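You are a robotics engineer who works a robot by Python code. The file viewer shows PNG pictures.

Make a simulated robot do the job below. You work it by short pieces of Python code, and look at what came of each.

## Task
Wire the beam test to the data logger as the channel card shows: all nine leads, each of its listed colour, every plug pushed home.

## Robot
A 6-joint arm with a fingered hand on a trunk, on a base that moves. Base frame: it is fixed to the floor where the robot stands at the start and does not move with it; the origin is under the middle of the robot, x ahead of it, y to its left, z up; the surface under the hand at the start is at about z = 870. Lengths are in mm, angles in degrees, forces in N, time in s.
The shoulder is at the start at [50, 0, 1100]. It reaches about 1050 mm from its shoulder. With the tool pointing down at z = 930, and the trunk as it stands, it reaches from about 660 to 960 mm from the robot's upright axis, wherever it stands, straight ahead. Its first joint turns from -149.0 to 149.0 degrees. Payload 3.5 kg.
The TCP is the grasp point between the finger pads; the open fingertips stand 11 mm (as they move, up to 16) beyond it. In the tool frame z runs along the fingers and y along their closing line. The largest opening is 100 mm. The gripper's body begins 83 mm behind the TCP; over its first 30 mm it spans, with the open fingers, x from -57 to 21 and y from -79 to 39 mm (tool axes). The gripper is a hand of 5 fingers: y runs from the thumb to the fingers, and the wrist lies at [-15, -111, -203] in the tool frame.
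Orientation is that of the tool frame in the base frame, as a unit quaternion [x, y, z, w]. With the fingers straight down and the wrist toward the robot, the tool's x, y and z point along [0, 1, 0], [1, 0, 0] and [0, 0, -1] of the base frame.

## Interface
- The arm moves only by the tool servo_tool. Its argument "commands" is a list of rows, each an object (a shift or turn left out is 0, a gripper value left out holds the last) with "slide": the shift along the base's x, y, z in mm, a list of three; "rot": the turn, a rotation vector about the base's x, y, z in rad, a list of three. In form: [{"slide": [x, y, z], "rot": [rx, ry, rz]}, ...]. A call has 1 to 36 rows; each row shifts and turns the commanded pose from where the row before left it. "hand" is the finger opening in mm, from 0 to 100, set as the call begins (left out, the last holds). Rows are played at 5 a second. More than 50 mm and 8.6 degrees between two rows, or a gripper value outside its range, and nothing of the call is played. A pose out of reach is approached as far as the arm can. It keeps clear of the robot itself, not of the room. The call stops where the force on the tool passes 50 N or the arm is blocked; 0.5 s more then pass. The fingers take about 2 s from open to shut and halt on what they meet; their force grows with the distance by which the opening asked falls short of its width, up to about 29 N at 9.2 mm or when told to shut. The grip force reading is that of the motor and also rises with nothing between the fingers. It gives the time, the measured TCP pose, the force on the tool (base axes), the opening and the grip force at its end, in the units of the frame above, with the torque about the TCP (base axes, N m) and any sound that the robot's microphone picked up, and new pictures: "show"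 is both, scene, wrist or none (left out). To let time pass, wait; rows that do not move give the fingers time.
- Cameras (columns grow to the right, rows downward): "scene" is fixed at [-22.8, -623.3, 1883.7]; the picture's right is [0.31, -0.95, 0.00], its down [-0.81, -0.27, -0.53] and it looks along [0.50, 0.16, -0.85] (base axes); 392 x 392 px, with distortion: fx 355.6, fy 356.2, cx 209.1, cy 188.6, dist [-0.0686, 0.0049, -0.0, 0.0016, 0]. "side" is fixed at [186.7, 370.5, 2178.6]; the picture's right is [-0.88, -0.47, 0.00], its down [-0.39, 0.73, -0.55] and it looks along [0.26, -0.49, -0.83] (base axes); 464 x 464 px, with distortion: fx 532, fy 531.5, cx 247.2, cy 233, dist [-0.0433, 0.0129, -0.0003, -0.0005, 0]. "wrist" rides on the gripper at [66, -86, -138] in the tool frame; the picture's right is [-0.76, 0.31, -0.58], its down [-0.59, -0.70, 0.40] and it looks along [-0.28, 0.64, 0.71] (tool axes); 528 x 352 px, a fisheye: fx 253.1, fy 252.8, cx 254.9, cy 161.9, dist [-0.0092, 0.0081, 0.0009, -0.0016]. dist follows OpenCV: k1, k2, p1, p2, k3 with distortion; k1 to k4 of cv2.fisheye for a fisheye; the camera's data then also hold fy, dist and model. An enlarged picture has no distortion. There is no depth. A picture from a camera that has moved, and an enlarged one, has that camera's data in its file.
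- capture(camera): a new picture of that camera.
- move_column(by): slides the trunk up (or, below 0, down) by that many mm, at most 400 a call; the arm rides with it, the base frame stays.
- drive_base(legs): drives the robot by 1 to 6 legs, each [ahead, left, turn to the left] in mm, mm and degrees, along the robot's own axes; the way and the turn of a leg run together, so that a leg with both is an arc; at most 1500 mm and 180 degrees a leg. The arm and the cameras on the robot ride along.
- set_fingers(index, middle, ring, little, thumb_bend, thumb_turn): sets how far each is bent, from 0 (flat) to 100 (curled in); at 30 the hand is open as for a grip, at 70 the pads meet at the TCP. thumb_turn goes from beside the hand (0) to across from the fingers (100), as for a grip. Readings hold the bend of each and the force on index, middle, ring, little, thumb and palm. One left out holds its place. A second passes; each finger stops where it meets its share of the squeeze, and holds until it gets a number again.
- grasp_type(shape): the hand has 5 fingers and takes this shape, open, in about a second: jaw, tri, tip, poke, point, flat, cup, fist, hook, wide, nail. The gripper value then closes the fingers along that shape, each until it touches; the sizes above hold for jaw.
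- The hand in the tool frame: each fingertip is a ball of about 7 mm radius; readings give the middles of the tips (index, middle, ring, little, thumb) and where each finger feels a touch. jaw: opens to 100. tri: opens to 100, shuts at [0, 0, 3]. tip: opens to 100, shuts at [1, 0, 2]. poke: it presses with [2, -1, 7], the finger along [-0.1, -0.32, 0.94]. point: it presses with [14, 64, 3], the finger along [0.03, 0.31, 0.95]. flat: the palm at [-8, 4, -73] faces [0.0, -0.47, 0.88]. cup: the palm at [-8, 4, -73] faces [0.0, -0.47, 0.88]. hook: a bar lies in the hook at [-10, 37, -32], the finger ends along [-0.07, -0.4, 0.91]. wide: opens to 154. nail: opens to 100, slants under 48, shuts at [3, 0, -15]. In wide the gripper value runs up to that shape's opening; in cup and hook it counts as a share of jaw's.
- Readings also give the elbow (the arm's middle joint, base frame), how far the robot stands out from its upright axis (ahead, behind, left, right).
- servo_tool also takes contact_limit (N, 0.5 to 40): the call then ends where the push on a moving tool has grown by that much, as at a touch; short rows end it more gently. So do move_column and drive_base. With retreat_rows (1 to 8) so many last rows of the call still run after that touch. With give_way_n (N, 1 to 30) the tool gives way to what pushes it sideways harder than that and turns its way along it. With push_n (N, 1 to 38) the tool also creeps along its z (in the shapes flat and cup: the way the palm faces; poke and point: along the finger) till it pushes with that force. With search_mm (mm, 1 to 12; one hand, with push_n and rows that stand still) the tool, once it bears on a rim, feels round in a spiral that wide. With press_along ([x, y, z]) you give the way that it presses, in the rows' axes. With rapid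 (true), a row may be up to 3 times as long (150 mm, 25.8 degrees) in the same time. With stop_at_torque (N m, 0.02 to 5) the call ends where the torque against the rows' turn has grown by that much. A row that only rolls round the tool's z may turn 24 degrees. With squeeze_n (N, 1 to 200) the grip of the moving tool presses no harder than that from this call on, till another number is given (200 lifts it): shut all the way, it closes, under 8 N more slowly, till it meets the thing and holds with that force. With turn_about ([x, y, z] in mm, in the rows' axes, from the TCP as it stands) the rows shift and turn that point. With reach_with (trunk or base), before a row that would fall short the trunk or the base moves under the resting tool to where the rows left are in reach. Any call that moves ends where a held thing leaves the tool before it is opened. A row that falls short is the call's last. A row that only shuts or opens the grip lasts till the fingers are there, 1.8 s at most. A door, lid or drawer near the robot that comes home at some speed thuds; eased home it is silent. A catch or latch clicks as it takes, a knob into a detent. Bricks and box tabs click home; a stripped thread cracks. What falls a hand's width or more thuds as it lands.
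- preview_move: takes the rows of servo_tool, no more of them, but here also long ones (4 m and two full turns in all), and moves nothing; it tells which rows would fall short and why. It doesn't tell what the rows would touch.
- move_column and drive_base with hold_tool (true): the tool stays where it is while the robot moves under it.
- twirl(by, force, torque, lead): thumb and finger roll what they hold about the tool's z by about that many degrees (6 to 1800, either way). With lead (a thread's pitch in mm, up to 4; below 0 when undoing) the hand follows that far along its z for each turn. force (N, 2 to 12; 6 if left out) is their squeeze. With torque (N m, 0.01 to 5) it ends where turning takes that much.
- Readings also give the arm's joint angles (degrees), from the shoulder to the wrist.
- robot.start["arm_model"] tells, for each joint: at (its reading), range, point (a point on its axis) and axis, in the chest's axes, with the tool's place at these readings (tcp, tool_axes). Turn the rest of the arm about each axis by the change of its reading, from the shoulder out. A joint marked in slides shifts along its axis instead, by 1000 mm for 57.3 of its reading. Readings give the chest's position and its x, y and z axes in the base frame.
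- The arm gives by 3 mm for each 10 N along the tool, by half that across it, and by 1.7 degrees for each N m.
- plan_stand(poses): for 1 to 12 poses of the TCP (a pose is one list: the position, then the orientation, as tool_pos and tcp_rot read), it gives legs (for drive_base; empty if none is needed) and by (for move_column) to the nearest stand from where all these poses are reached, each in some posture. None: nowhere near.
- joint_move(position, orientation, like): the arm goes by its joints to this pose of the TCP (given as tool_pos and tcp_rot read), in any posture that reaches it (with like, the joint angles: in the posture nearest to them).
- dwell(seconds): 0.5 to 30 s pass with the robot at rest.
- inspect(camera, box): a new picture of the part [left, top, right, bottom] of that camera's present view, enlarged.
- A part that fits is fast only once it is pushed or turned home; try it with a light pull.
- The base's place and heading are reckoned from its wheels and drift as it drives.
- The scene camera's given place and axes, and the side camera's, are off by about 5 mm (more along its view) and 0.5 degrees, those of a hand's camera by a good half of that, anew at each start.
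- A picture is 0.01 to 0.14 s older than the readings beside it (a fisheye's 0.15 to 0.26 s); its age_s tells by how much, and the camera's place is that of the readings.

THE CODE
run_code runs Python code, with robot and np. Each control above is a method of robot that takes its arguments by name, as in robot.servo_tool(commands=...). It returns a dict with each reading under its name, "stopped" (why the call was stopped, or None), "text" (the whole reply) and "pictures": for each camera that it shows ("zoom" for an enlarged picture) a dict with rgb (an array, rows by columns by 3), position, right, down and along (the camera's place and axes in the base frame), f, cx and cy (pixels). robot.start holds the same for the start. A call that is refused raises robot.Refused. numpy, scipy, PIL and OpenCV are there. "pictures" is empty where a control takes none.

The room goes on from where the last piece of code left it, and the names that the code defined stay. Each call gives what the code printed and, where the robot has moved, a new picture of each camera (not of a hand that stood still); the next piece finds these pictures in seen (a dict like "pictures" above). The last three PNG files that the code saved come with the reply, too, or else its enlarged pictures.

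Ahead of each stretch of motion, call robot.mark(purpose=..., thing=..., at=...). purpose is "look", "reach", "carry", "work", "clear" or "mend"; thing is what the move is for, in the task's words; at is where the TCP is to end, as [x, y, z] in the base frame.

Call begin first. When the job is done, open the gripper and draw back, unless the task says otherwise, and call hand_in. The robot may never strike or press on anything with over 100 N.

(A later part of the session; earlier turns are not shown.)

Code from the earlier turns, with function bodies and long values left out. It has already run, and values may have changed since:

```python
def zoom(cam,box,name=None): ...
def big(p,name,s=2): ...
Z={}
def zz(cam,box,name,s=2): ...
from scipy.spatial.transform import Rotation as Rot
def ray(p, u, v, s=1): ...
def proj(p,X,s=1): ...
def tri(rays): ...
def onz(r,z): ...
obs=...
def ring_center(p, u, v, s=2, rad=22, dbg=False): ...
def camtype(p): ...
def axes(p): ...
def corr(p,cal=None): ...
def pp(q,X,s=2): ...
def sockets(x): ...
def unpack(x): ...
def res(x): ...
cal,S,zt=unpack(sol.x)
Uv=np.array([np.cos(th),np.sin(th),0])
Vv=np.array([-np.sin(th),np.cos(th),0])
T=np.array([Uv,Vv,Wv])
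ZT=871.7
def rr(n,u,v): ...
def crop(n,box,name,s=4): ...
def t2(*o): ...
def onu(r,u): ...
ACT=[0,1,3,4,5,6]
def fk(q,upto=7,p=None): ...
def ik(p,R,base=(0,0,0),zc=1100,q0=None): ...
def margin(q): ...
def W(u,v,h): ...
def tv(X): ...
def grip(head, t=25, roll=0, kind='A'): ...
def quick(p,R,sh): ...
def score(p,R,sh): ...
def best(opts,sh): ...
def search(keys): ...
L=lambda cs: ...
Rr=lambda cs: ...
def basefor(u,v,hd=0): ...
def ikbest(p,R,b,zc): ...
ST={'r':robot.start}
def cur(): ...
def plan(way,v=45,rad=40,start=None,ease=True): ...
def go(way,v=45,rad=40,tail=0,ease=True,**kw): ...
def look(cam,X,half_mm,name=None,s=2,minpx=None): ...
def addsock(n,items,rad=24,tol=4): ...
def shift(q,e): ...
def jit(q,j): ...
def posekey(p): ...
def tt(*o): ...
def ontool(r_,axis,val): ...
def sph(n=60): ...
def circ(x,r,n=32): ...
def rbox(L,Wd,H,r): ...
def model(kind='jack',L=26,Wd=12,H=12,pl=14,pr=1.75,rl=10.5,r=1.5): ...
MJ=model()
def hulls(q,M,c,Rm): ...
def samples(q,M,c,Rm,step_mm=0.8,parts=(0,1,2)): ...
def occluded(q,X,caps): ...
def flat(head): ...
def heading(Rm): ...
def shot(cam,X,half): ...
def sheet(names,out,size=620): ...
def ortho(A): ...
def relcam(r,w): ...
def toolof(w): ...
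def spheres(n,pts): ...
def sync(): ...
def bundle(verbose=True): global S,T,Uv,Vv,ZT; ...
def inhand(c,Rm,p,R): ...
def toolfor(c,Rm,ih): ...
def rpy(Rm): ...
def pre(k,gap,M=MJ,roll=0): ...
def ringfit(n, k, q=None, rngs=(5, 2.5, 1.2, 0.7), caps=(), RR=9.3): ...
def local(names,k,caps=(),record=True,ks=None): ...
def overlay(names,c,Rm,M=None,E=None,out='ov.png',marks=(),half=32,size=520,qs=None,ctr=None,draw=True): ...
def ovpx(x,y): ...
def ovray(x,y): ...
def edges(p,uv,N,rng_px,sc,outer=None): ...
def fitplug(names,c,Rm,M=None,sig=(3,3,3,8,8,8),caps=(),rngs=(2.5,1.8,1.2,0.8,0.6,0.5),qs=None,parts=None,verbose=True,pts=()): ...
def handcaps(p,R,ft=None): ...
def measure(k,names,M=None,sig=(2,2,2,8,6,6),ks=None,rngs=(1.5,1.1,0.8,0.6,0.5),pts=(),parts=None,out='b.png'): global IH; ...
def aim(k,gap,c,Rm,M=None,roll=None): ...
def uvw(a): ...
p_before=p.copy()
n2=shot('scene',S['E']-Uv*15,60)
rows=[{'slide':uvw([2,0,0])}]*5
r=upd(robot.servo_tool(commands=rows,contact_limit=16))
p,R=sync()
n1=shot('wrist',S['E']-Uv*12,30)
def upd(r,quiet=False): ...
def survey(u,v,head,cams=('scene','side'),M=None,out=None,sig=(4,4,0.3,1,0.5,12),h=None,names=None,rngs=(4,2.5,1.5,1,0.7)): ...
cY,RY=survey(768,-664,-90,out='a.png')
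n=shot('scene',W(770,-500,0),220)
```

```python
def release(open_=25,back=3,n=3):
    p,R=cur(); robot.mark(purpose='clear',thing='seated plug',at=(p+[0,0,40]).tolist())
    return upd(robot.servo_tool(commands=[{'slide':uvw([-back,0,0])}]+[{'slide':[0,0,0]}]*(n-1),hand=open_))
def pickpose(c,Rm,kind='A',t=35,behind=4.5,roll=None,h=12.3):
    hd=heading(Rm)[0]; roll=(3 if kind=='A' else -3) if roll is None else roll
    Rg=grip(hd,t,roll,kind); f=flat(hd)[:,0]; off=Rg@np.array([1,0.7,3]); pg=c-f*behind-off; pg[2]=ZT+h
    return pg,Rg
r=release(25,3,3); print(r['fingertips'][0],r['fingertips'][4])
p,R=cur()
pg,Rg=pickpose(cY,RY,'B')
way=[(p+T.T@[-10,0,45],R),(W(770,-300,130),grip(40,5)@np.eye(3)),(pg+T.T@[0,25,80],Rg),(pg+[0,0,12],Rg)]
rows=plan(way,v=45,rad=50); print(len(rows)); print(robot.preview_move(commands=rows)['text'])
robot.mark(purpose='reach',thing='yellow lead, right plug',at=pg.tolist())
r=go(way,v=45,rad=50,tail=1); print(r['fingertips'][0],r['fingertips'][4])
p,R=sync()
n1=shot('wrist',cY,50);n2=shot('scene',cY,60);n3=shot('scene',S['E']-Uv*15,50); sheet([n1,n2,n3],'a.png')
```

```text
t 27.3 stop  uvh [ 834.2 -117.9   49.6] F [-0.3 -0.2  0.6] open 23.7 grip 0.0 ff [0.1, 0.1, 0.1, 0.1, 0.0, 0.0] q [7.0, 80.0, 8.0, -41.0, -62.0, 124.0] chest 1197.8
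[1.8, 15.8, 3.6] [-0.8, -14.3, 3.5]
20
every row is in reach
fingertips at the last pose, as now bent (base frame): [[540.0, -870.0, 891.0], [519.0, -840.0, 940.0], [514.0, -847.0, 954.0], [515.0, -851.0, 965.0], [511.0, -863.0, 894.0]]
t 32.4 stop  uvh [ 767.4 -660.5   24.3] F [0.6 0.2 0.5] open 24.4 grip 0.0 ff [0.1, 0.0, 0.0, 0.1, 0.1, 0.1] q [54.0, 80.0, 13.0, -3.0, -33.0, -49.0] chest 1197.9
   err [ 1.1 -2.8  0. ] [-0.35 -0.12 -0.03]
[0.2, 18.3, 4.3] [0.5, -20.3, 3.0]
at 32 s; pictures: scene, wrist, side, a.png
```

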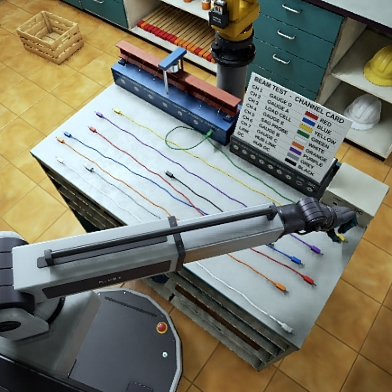

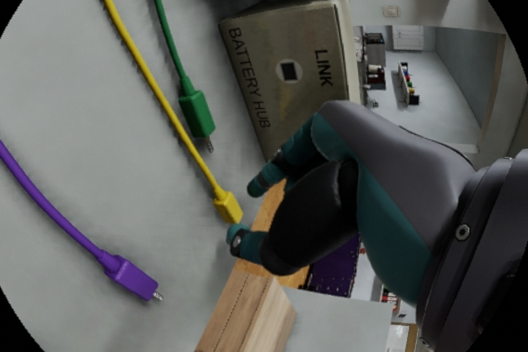

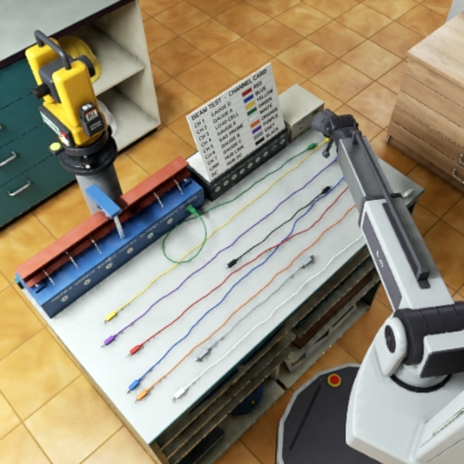

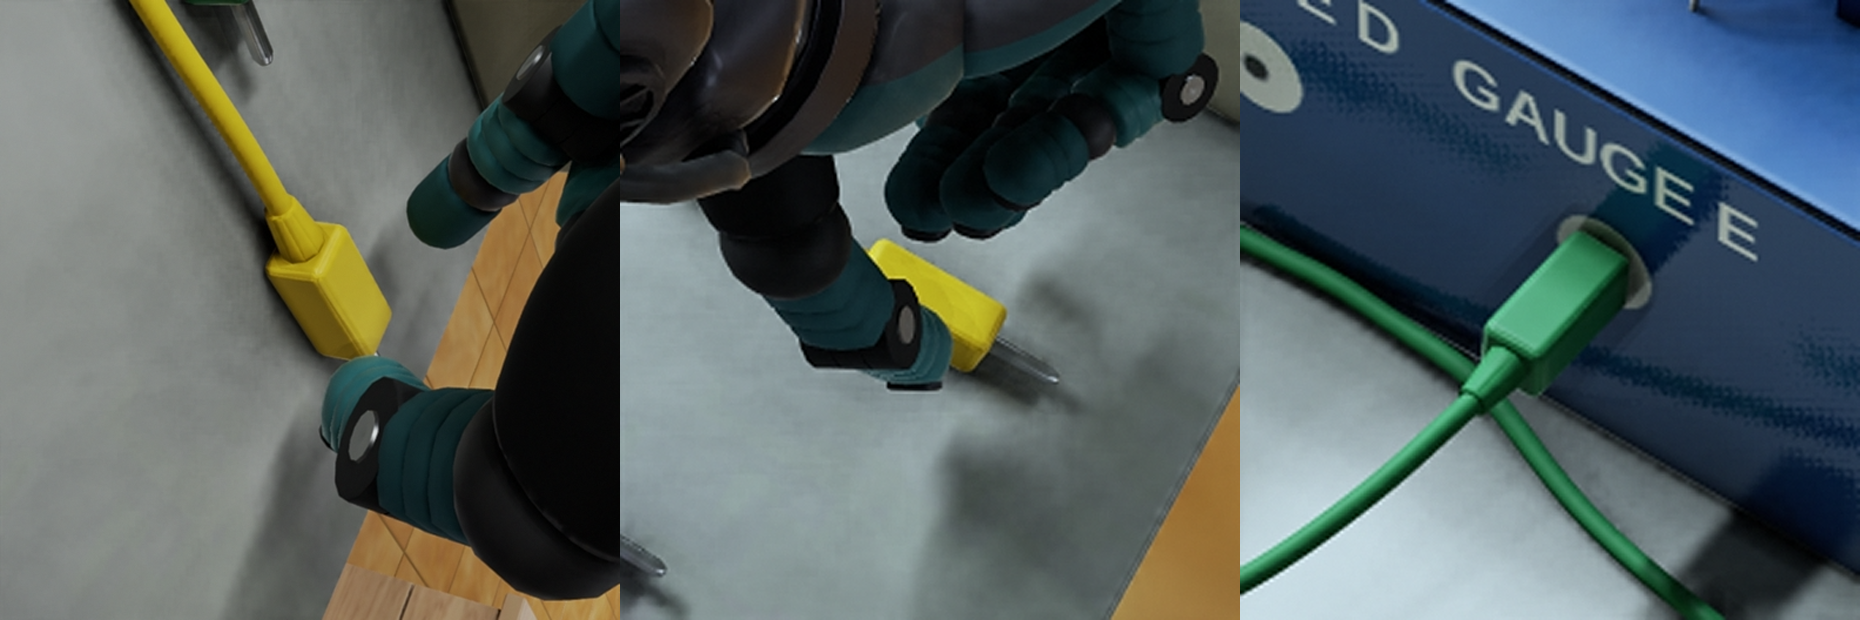

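```python
nH=shot('wrist',S['HLINK'],25); local([nH],'HLINK')
c,Rm=survey(766.9,-663,-88.6,names=[n1],out='a.png',rngs=(3,2,1.2,0.8,0.6))
pg,Rg=pickpose(c,Rm,'B'); print(tv(p),tv(pg))
def descend_grip(pg,Rg,squeeze=20,extra=1.5):
    r=go([(pg+[0,0,5],Rg),(pg-[0,0,extra],Rg)],v=4,rad=3,ease=False,contact_limit=2.0)
    r=upd(robot.servo_tool(commands=[{'slide':[0,0,0]}],hand=0,squeeze_n=squeeze))
    print(r['touch'] if 'touch' in r else None,r['fingertips'][0],r['fingertips'][4]); return r
r=descend_grip(pg,Rg)
p,R=sync()
n1=shot('wrist',c,45);n2=shot('scene',c,60); sheet([n1,n2],'b.png',700)
```

```text
ring wr28 HLINK [0.97 0.45] dr 0.37 72 0.79
  fit [117] med 0.32 dx [ 2.   -0.32 -0.06] [ 0.1 -0.6 -1. ]
plug [ 766.6 -665.     5.9] [-89.6   0.6   0.1]
[ 766.37 -662.23   26.39] [ 766.04 -659.61   12.3 ]
t 34.0 stop stopped in row 4: the force on the tool changed by as much a uvh [ 767.6 -656.1   11.4] F [0.1 0.6 0.6] open 24.1 grip 0.1 ff [1.0, 0.0, 0.0, 0.0, 0.1, 0.0] q [54.0, 79.0, 13.0, -4.0, -32.0, -46.0] chest 1197.8
   err [1.6 3.6 0.6] [ 0.29  0.14 -0.  ]
t 35.7 stop  uvh [ 767.5 -656.1   11.8] F [-0.3 -0.8  1.2] open 13.3 grip 15.6 ff [3.2, 0.1, 0.0, 0.1, 2.7, 0.0] q [54.0, 79.0, 13.0, -4.0, -32.0, -46.0] chest 1197.9
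[[2.4, 15.5, 6.4], None, None, None, [2.1, -0.5, 5.0]] [1.3, 18.3, 4.6] [1.0, -5.4, 1.9]
at 36 s; pictures: scene, wrist, side, a.png, b.png
```

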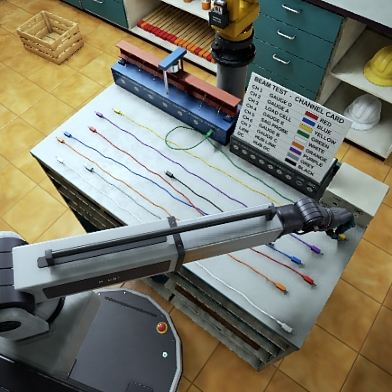

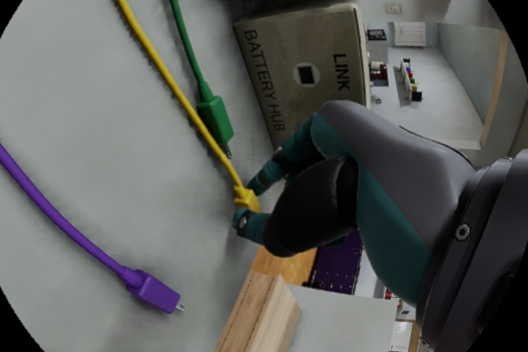

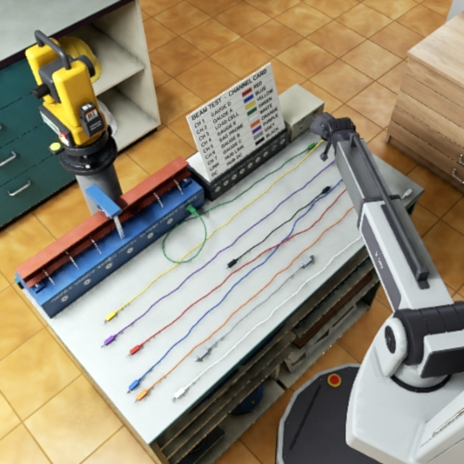

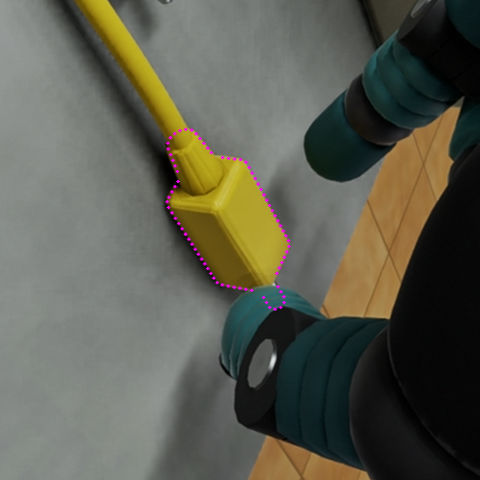

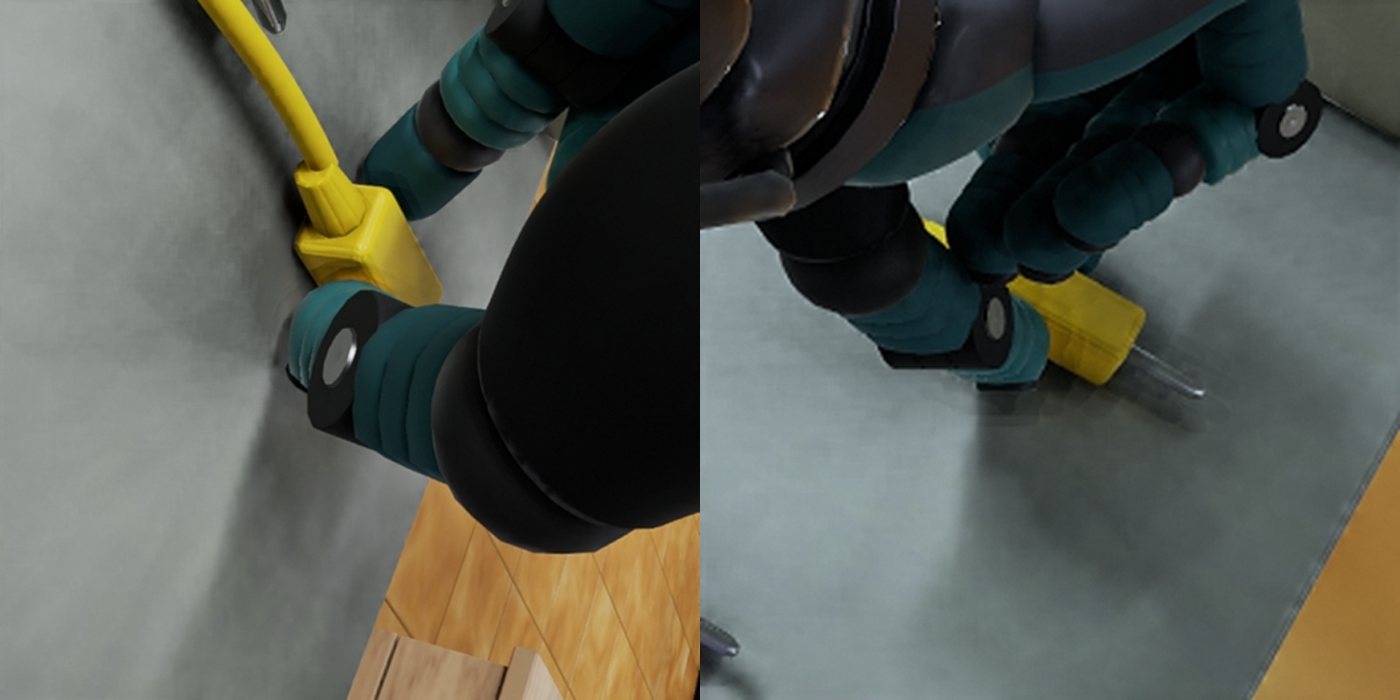

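```python
print(tv(p))
c,Rm,_=fitplug([n1,n2],W(771,-665,6),flat(-89),sig=(3,3,1.5,8,4,8),caps=handcaps(p,R),rngs=(3,2,1.2,0.8,0.6,0.5)); print(tv(c),rpy(Rm))
IH=inhand(c,Rm,p,R); print(IH[0]); overlay([n1,n2],c,Rm,out='a.png',size=640)
bundle()
```

```text
[ 767.55 -657.81   13.05]
  fit [46, 66] med 0.37 dx [ 0.94  3.75 -0.42] [ 4.7 -4.2 -1.5]
[ 774.77 -665.87    5.58] [-90.6   4.1   4.7]
[-2.61  7.55 10.44]
cost 31.438888171501695 363 ep [-0.03  2.42  0.  ] th [-18.02 -18.03 -17.88] zt 875.8354179622928
scene [-1.09 -0.81 11.29] [-0.25  0.22 -0.13]
side [ 2.53  2.38 -0.33] [0.13 0.26 0.05]
wrist [-1.39  1.26  1.4 ] [0.06 0.23 0.07]
J [[-0.01  0.06 -0.16 -0.    0.01  0.  ]
 [ 0.28 -0.29  0.04  0.01 -0.12  0.  ]
 [-0.    0.05  0.11 -0.06  0.06 -0.02]
 [ 0.78  0.74 -0.13  0.01 -0.01  0.01]
 [-0.73 -0.76  0.78  0.   -0.01 -0.05]
 [ 0.23  0.5   0.    0.03 -0.04  0.01]
 [-0.84 -0.26 -0.55 -0.02  0.01  0.02]]
A [903.42  35.4  915.44] [847.94 313.72  45.44]
E [ 769.47 -376.3   915.44] [ 848.21 -119.22   45.44]
CH1 [ 728.12 -475.5   915.31] [ 839.66 -226.34   45.31]
CH7 [ 664.78 -670.08  915.31] [ 839.76 -430.98   45.31]
HDC [ 592.37 -895.26  915.58] [ 840.72 -667.51   45.58]
sd [0.79 0.66 0.58 0.   0.07 0.74 0.6  0.58 0.   0.04 0.18 0.2  1.11 0.94 0.63 0.   0.22 0.3 ]
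at 36 s; pictures: a.png
```

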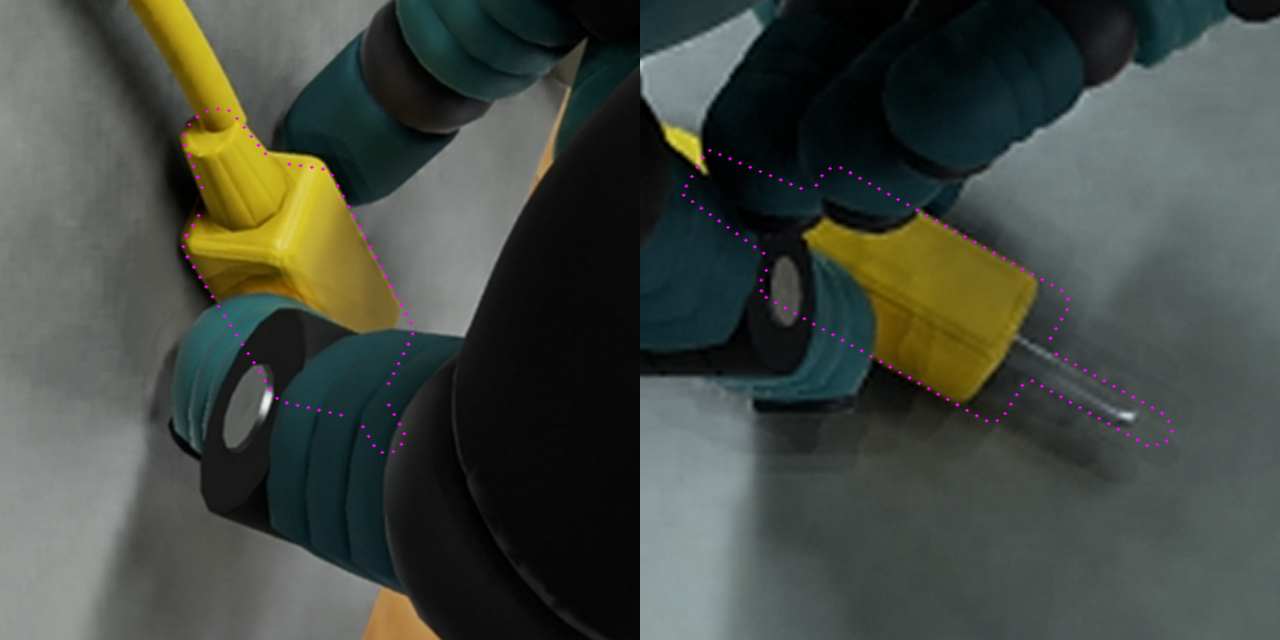

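```python
CP=np.array([66.3,-86.2,-138.1])
def sync():
    w=robot.capture(camera='wrist')['pictures']['wrist']; p,R=toolof(w); r=dict(ST['r'])
    if 'raw' not in r: r['raw']=r['tool_pos']
    print('   cam-read',(T@(p-r['raw'])).round(1))
    r['tool_pos']=p.tolist(); r['tcp_rot']=Rot.from_matrix(R).as_quat().tolist(); ST['r']=r; return p,R
ST['r']['raw']=W(767.5,-656.1,11.8).tolist(); p,R=sync()
IH=inhand(W(773.5,-662.8,6),flat(-90),p,R); print(IH[0])
pe,Re=pre('CH3',14,roll=28); print(tv(pe))
Rmid=grip(-45,35,10,'B')
way=[(p+[0,0,35],R),(W(755,-610,105),grip(-70,35,0,'B')),(W(750,-400,105),grip(-10,35,20,'B')),(pe-Uv*20+[0,0,8],Re),(pe,Re)]
print(robot.preview_move(commands=plan(way,40,50))['text'])
robot.mark(purpose='carry',thing='yellow lead, to CH 3',at=pe.tolist())
r=go(way,v=40,rad=50,tail=1); print(r['touch'],r['fingertips'][0],r['fingertips'][4])
p,R=sync()
n1=shot('wrist',S['CH3']-Uv*25,60);n2=shot('scene',S['CH3']-Uv*25,60);n3=shot('side',S['CH3']-Uv*25,60)
sheet([n1,n2,n3],'a.png')
```

```text
cam-read [-0.7 -0.5  1.2]
[-1.39  7.    9.  ]
[ 792.45 -303.71   48.33]
every row is in reach
fingertips at the last pose, as now bent (base frame): [[665.0, -518.0, 921.0], [641.0, -554.0, 941.0], [643.0, -567.0, 953.0], [645.0, -572.0, 965.0], [659.0, -538.0, 912.0]]
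t 40.5 stop  uvh [ 792.6 -300.7   49.1] F [ 0.9 -0.   1.3] open 12.2 grip 8.4 ff [8.3, 0.0, 0.0, 0.0, 8.5, 0.0] q [47.0, 76.0, 12.0, 71.0, -86.0, -137.0] chest 1197.9
   err [0.1 3.  0.8] [0.33 0.04 0.1 ]
[[0.4, 12.7, 3.3], None, None, None, [1.0, 1.1, 3.5]] [0.6, 17.3, 3.4] [0.3, -4.5, 3.1]
   cam-read [-0.   0.2 -0.5]
at 40 s; pictures: scene, wrist, side, a.png
```

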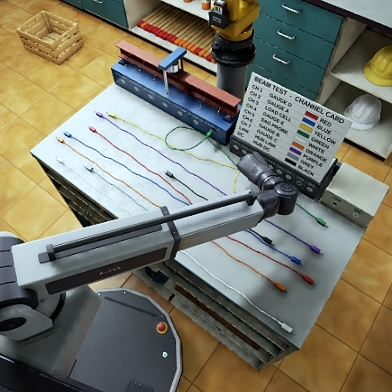

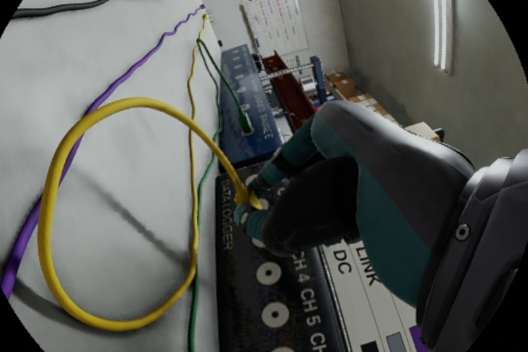

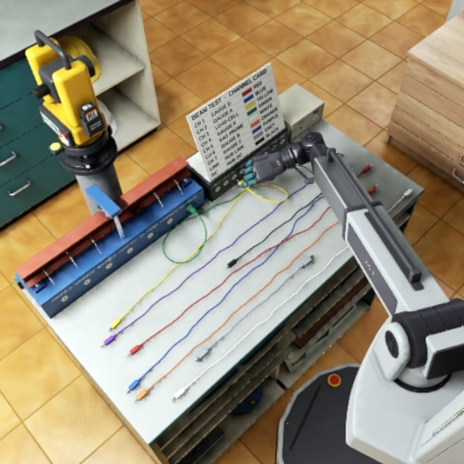

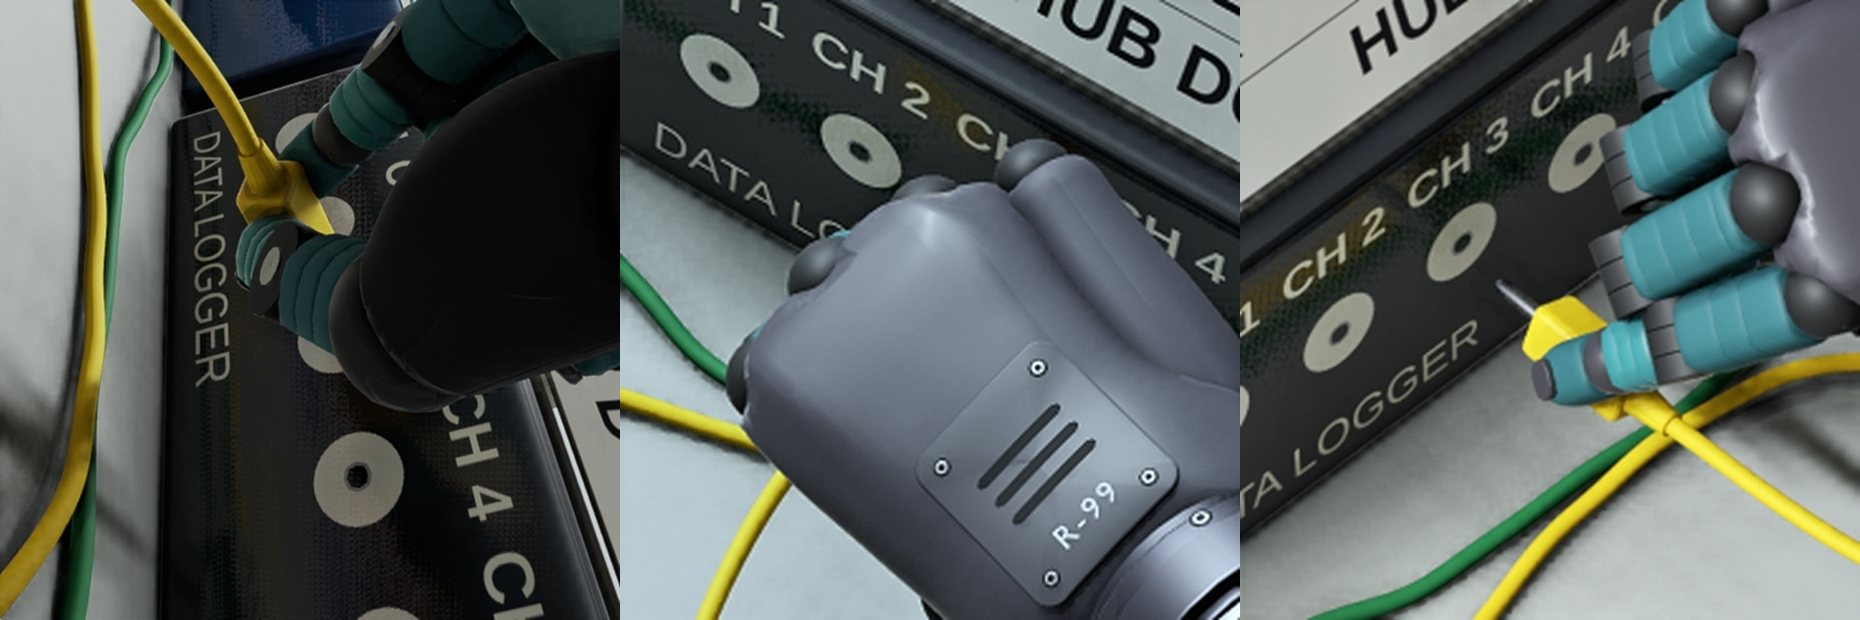

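```python
caps=handcaps(p,R)
nb=shot('wrist',S['CH5'],60); local([nb],'CH5',caps,ks={nb:['CH4','CH5','CH6']})
bundle()
n1=shot('wrist',S['CH3']-Uv*25-Vv*15,55)
c,Rm=measure('CH3',[n1,n3],ks={n1:['CH4']},rngs=(2.5,1.8,1.2,0.8,0.6,0.5))
```

```text
ring wr34 CH4 [-0.63 -0.32] dr 0.34 25 0.23
  ring wr34 CH5 [-0.61 -0.25] dr 0.33 72 0.74
  ring wr34 CH6 [-0.61 -0.15] dr 0.33 53 0.66
cost 31.82530565730869 373 ep [-0.02  2.6   0.  ] th [-18.04 -18.05 -17.9 ] zt 875.8266703841963
scene [-1.2  -0.87 11.38] [-0.26  0.22 -0.11]
side [ 2.13  2.5  -0.11] [0.12 0.29 0.06]
wrist [-1.21  1.34  1.51] [0.03 0.21 0.07]
J [[-0.02  0.12 -0.37 -0.01  0.02  0.01]
 [ 0.09 -0.14  0.23 -0.02 -0.01  0.  ]
 [ 0.29 -0.19  0.01  0.02 -0.12 -0.  ]
 [-0.    0.05  0.08 -0.05  0.05 -0.02]
 [ 0.64  0.61 -0.12  0.01 -0.    0.01]
 [-0.9  -0.88  0.82  0.   -0.01 -0.06]
 [ 0.19  0.52  0.02  0.04 -0.04  0.  ]
 [-0.86 -0.23 -0.54 -0.02  0.01  0.02]]
A [903.23  35.29 915.34] [847.79 313.56  45.34]
E [ 769.18 -376.3   915.34] [ 847.94 -119.31   45.34]
CH1 [ 727.81 -475.47  915.21] [ 839.35 -226.42   45.21]
CH7 [ 664.42 -670.01  915.21] [ 839.39 -431.02   45.21]
HDC [ 591.9  -895.1   915.57] [ 840.23 -667.5    45.57]
sd [0.68 0.56 0.51 0.   0.07 0.48 0.44 0.52 0.   0.04 0.17 0.2  0.76 0.78 0.61 0.   0.22 0.29]
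  ring wr35 CH4 [-0.26 -0.14] dr 0.37 25 0.09
  ring si33 CH3 [0.11 0.04] dr 0.28 72 0.18
  fit [42, 99] med 0.27 dx [-0.27 -0.12  0.94] [ 3.6 -0.6  0.3]
tip - socket [-13.88   2.83   1.48] yaw/pitch/roll [ 0.2  0.7 31.8] in hand [-1.7  6.8  8.1] [-24.    6.7  23.3]
at 40 s; pictures: b.png
```

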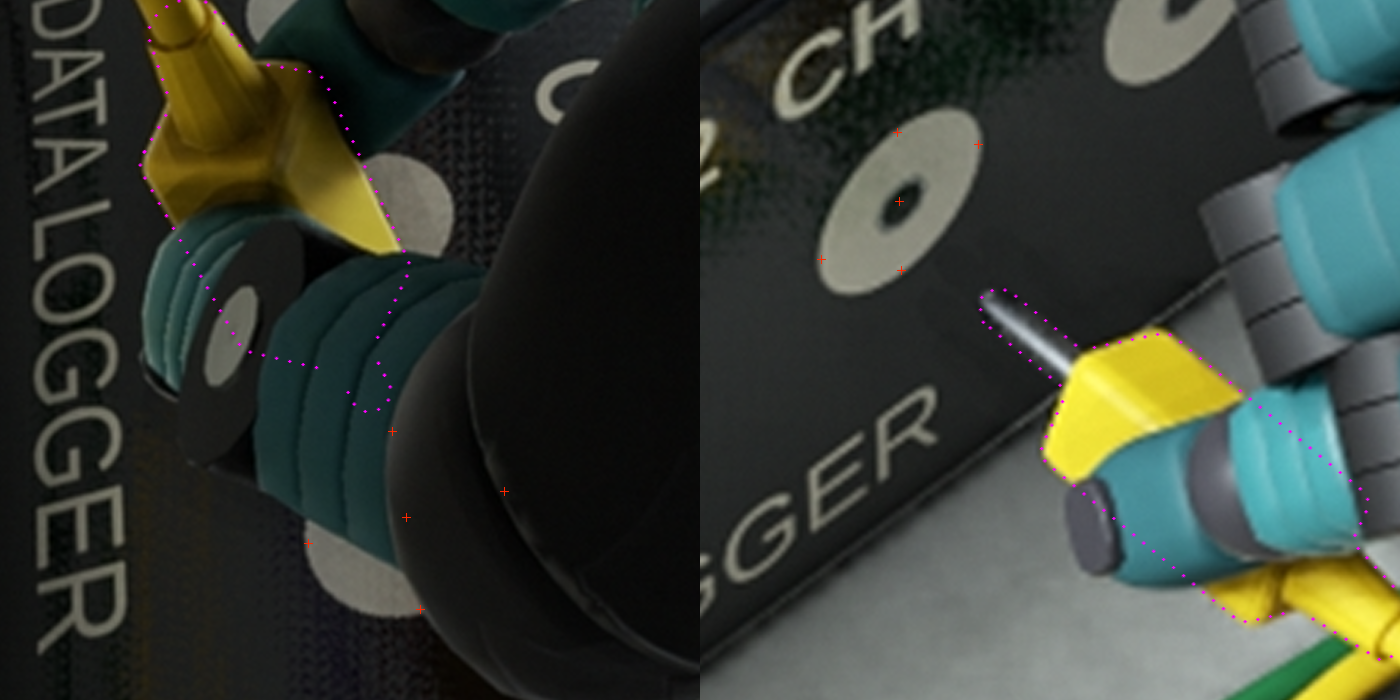

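```python
pa,Ra=aim('CH3',3,c,Rm)
r=go([(pa,Ra)],v=14,tail=1)
p,R=sync()
n1=shot('wrist',S['CH3']-Uv*20-Vv*15,55);n3=shot('side',S['CH3']-Uv*20,60)
c,Rm=measure('CH3',[n1,n3],ks={n1:['CH4']},sig=(1.5,1.5,1.5,5,3,3))
```

```text
t 41.5 stop  uvh [ 805.6 -304.9   45.9] F [0.4 0.3 0.1] open 12.2 grip 9.8 ff [8.4, 0.0, 0.1, 0.0, 8.4, 0.1] q [47.0, 76.0, 13.0, 70.0, -85.0, -136.0] chest 1197.9
   err [ 2.2 -1.6 -1.6] [-0.22 -0.26 -0.3 ]
   cam-read [-1.5 -0.6  1. ]
Traceback (most recent call last):
  File "code39", line 45, in measure
    p,R=cur(); caps=handcaps(p,R); qs=local(names,k,caps,ks=ks)
                                      ~~~~~^^^^^^^^^^^^^^^^^^^^
  File "code37", line 25, in local
    x,sc,m,med=ringfit(n,kk,caps=caps); print('  ring',n,kk,(x[:2]/sc).round(2),'dr',x[2].round(2),m,round(med,2)); sh.append(x[:2])
               ~~~~~~~^^^^^^^^^^^^^^^^
  File "code37", line 12, in ringfit
    d=max(1.5,0.35*sc); sco=np.clip(samp(uv[None,vis]+gx[:,None]-N[None,vis]*d)-samp(uv[None,vis]+gx[:,None]+N[None,vis]*d),-10,30).sum(1)
                                    ~~~~^^^^^^^^^^^^^^^^^^^^^^^^^^^^^^^^^^^^^^^
  File "code37", line 10, in <lambda>
    samp=lambda P_:cv2.remap(g,P_[...,0].astype(np.float32),P_[...,1].astype(np.float32),cv2.INTER_LINEAR,borderMode=cv2.BORDER_REPLICATE)
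                   ~~~~~~~~~^^^^^^^^^^^^^^^^^^^^^^^^^^^^^^^^^^^^^^^^^^^^^^^^^^^^^^^^^^^^^^^^^^^^^^^^^^^^^^^^^^^^^^^^^^^^^^^^^^^^^^^^^^^^^^
cv2.error: OpenCV(4.12.0) /io/opencv/modules/imgproc/src/imgwarp.cpp:1703: error: (-215:Assertion failed) !_map1.empty() in function 'remap'
at 42 s; pictures: scene, wrist, side, 182_zoom.png, 184_zoom.png
```

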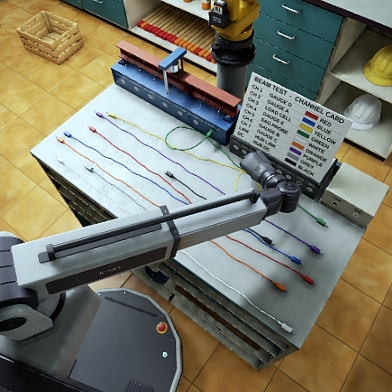

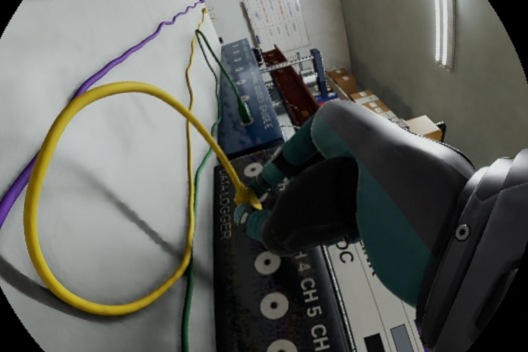

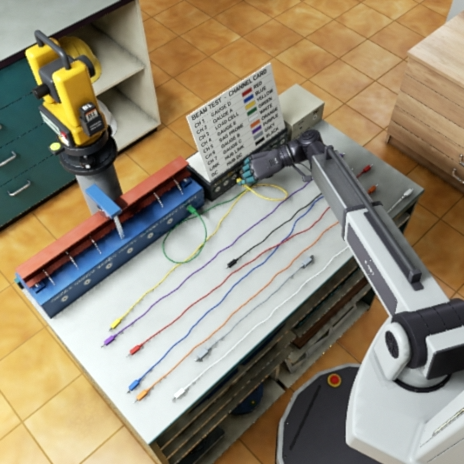

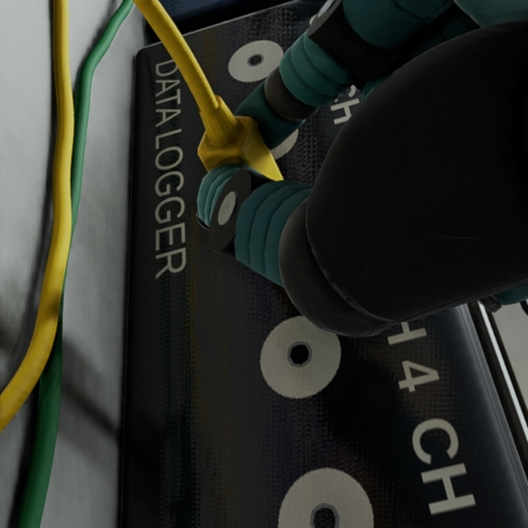

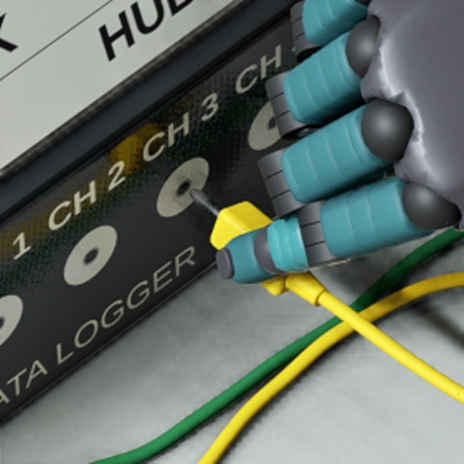

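```python
def handcaps(p,R,ft=None):
    ft=np.array(ft or ST['r']['fingertips']); i=ft[0]; t=ft[4]
    L=[(i,i+[1,6,-13],7.2),(i+[1,6,-13],[5,29,-33],8),([5,29,-33],[10,24,-76],10),
       (t,t+[0,-15,-13],8.3),(t+[0,-15,-13],t+[0,-15,-13],11.5),(t+[0,-15,-13],t+[0,-24,-38],10),(t+[0,-24,-45],[2,-28,-85],13),
       ([10,24,-78],[-45,20,-70],12),([8,24,-80],[5,-40,-120],14),([-8,27,-37],[-8,24,-78],9),([-8,27,-37],[-45,11,-49],9),([-10,5,-90],[-35,5,-90],20)]
    return [(p+R@np.array(a,float),p+R@np.array(b,float),r_) for a,b,r_ in L]
def occluded(q,X,caps):
    o=q['position']; m=np.zeros(len(X),bool); D=X-o; dist=np.linalg.norm(D,axis=1); D=D/dist[:,None]
    for a,b,r in caps:
        for s in np.linspace(0,1,10):
            c=a+(b-a)*s-o; t=D@c
            m|=(np.linalg.norm(c-t[:,None]*D,axis=1)<r)&(t<dist+3)
    return m
def local(names,k,caps=(),record=True,ks=None):
    qs={}
    for n in names:
        q=corr(Z[n]); sh=[]
        for kk in (ks or {}).get(n,[k]):
            x,sc,m,med=ringfit(n,kk,rngs=(4 if camtype(Z[n])=='wrist' else 1.5,)); print('  ring',n,kk,(x[:2]/sc).round(2),'dr',x[2].round(2),m,round(med,2)); sh.append(x[:2])
            if record and m>60 and camtype(Z[n])=='wrist':
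                u=(pp(q,S[kk],1)+x[:2]+.5)*2-.5; obs[kk]=[o for o in obs[kk] if o[0]!=n]+[(n,u[0],u[1])]
        if sh: x=np.mean(sh,0); q['cx']+=x[0];q['cy']+=x[1]
        qs[n]=q
    return qs
c,Rm=measure('CH3',[n1,n3],ks={n1:['CH4','CH1']},sig=(1.5,1.5,1.5,5,3,3))
```

```text
ring wr36 CH4 [0.57 1.34] dr 0.4 63 0.68
  ring wr36 CH1 [0.45 0.64] dr 0.37 72 0.57
  ring si37 CH3 [0.28 0.15] dr 0.32 69 0.42
  fit [63, 105] med 0.26 dx [-0.27  0.55 -1.  ] [ 0.8  0.  -0.1]
tip - socket [-2.47 -1.47 -1.05] yaw/pitch/roll [-0.5  0.3 32.4] in hand [-1.   7.5  8.7] [-23.2   7.3  23.9]
at 42 s; pictures: b.png
```

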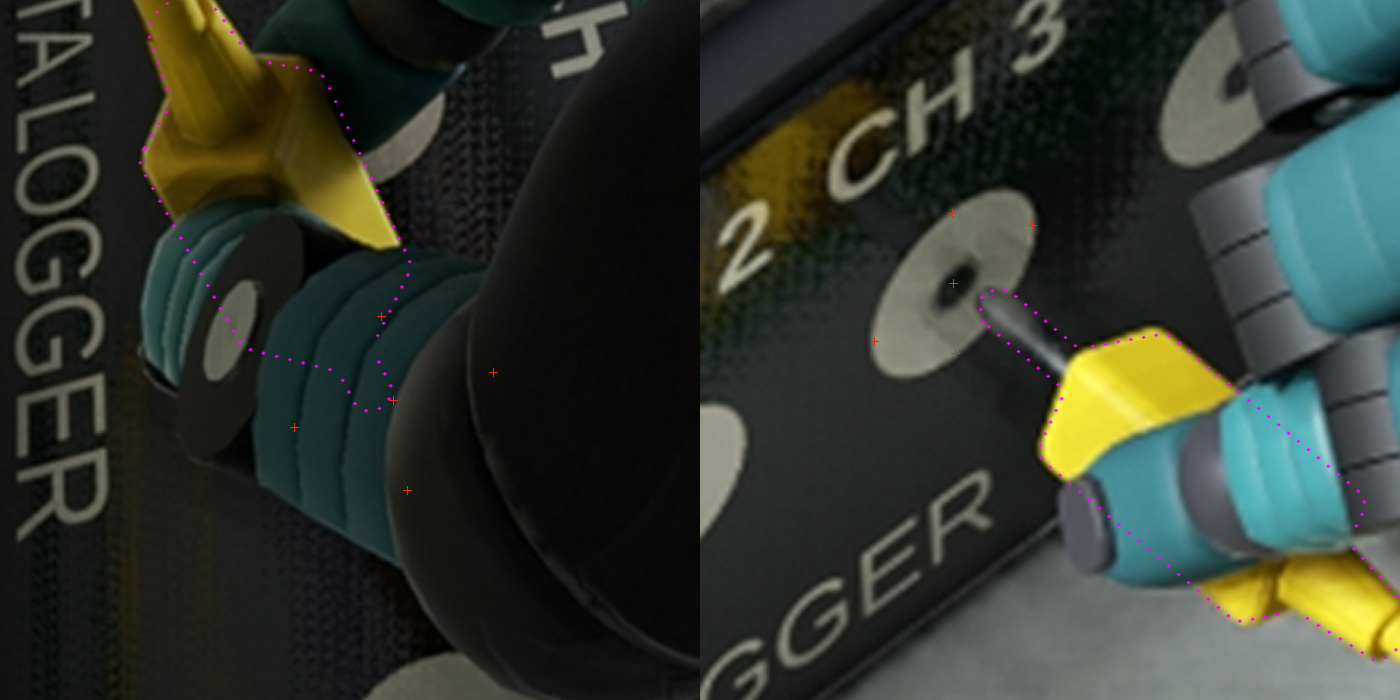

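```python
def insert(k,c,Rm,M=None,lim=4.0,home=17,depth1=None,bias=(0,0,0),thing=''):
    M=M or MJ; p,R=cur(); tip=c+Rm[:,0]*M['tip']; d=T@(S[k]-tip)+np.array(bias); depth1=depth1 or M['pl']*0.45
    robot.mark(purpose='work',thing=thing or f'plug, push into {k}',at=(p+T.T@[d[0]+M['pl'],d[1],d[2]]).tolist())
    pa,Ra=aim(k,d[0],c,Rm,M); rv=Rot.from_matrix(Ra@R.T).as_rotvec(); s=pa-p+T.T@np.array(bias)
    a=max(d[0]-1.5,0)
    rows=[{'slide':(s+Uv*a*0.5).tolist(),'rot':rv.tolist()},{'slide':(Uv*a*0.5).tolist()}]
    rest=d[0]-a+depth1; n=int(np.ceil(rest/2.2)); rows+=[{'slide':(Uv*rest/n).tolist()}]*n
    r=upd(robot.servo_tool(commands=rows,contact_limit=lim))
    if r['stopped'] or -(T@np.array(r['force']))[0]>3.5: print('NOT IN'); return r
    rest=M['pl']-depth1+6.5; n=int(np.ceil(rest/2.5))
    r=upd(robot.servo_tool(commands=[{'slide':(Uv*rest/n).tolist()}]*n,contact_limit=home)); return r
r=insert('CH3',c,Rm,bias=(0,0.2,0),thing='yellow plug, push into CH 3')
p,R=sync()
n1=shot('wrist',S['CH3']-Uv*15,45);n3=shot('side',S['CH3']-Uv*15,50); sheet([n1,n3],'a.png',700)
```

```text
t 43.2 stop  uvh [ 811.6 -305.9   46.7] F [-4.   1.7 -0.7] open 8.4 grip 17.8 ff [12.3, 0.1, 0.1, 0.0, 11.2, 0.0] q [46.0, 76.0, 14.0, 70.0, -86.0, -136.0] chest 1198.5
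NOT IN
   cam-read [0.8 0.9 1. ]
at 43 s; pictures: scene, wrist, side, a.png
```

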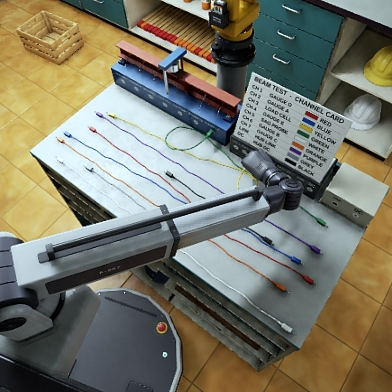

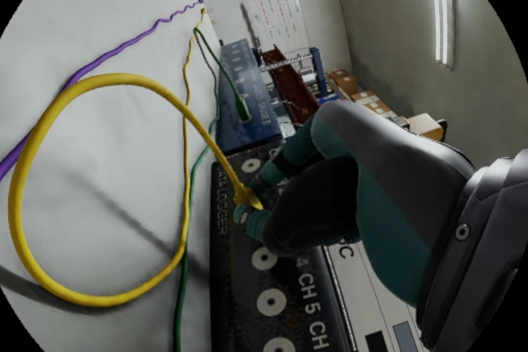

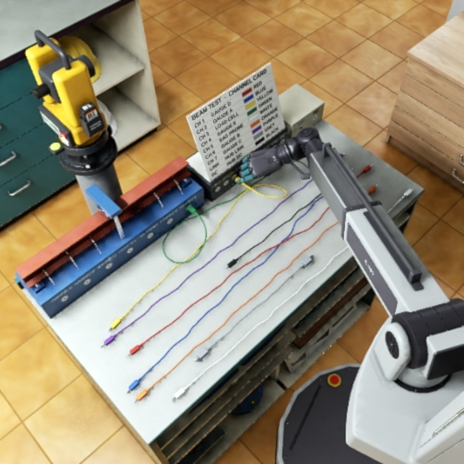

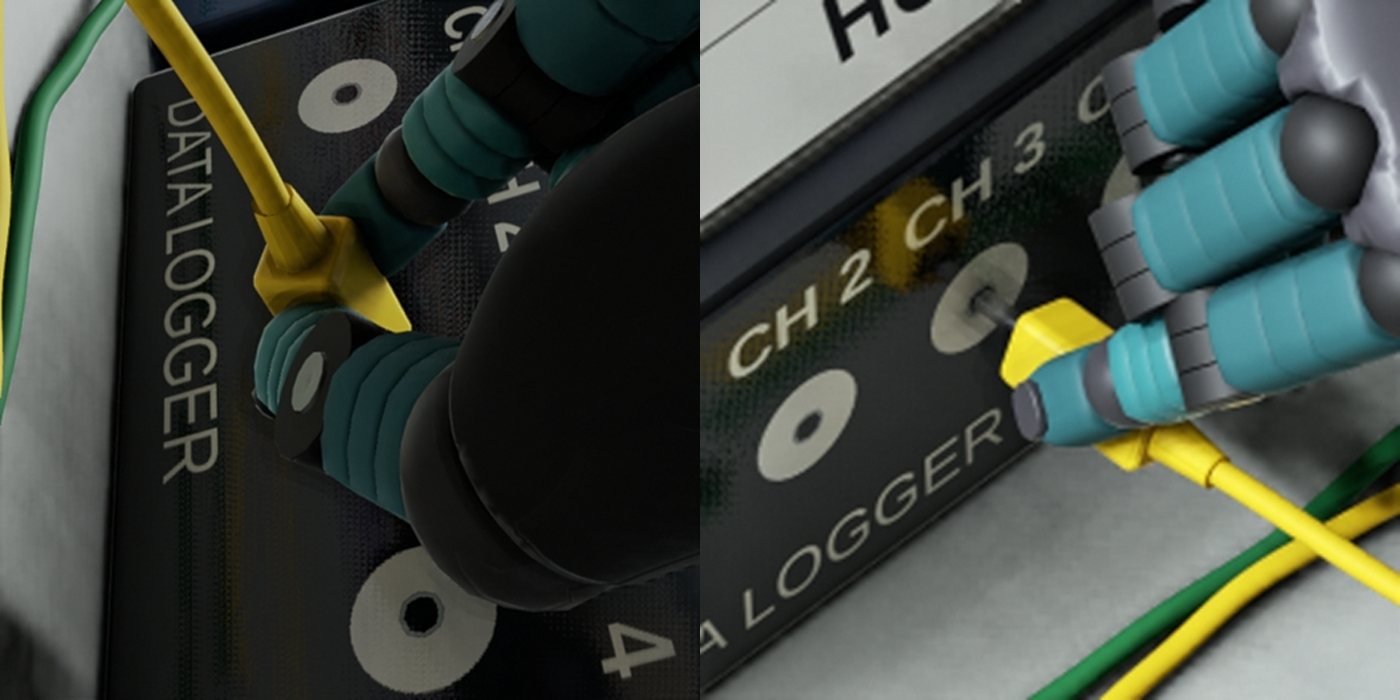

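```python
c,Rm=measure('CH3',[n1,n3],ks={n1:['CH4','CH1'],n3:['CH2']},sig=(1.5,1.5,1.5,5,3,3),parts={n3:(0,2)})
```

```text
ring wr38 CH4 [1.   0.61] dr 0.29 55 0.57
  ring wr38 CH1 [1.   0.69] dr 0.31 72 0.13
  ring si39 CH2 [0.22 0.23] dr 0.31 72 0.68
  fit [61, 81] med 0.25 dx [-1.87 -0.76  0.34] [-2.5  0.7  2.7]
tip - socket [ 3.7  -0.27 -0.32] yaw/pitch/roll [ 2.8  0.4 30. ] in hand [0.5 6.7 7.4] [-21.7   7.8  22.8]
at 43 s; pictures: b.png
```

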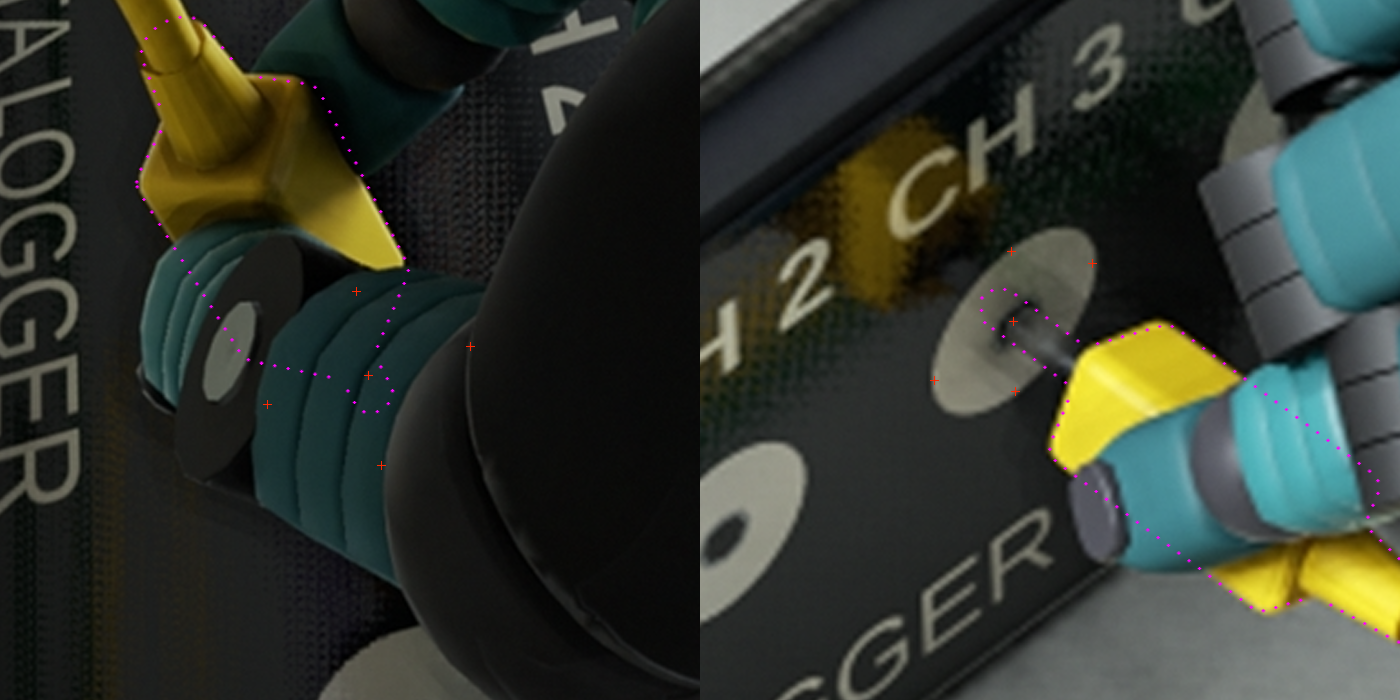

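```python
rows=[{'slide':uvw([2.3,1.3,0.3])}]+[{'slide':uvw([2.4,0,0])}]*5
r=upd(robot.servo_tool(commands=rows,contact_limit=15))
p,R=sync()
n1=shot('wrist',S['CH3']-Uv*15,45);n3=shot('side',S['CH3']-Uv*15,50); sheet([n1,n3],'a.png',700)
```

```text
t 44.8 stop  uvh [ 823.2 -302.7   48.1] F [-10.7   1.5   0.5] open 9.7 grip 20.0 ff [19.8, 0.0, 0.0, 0.0, 18.9, 0.1] q [46.0, 77.0, 14.0, 70.0, -86.0, -135.0] chest 1198.6
  >> heard: snap
   cam-read [-0.1 -0.7 -0.3]
at 45 s; pictures: scene, wrist, side, a.png
```

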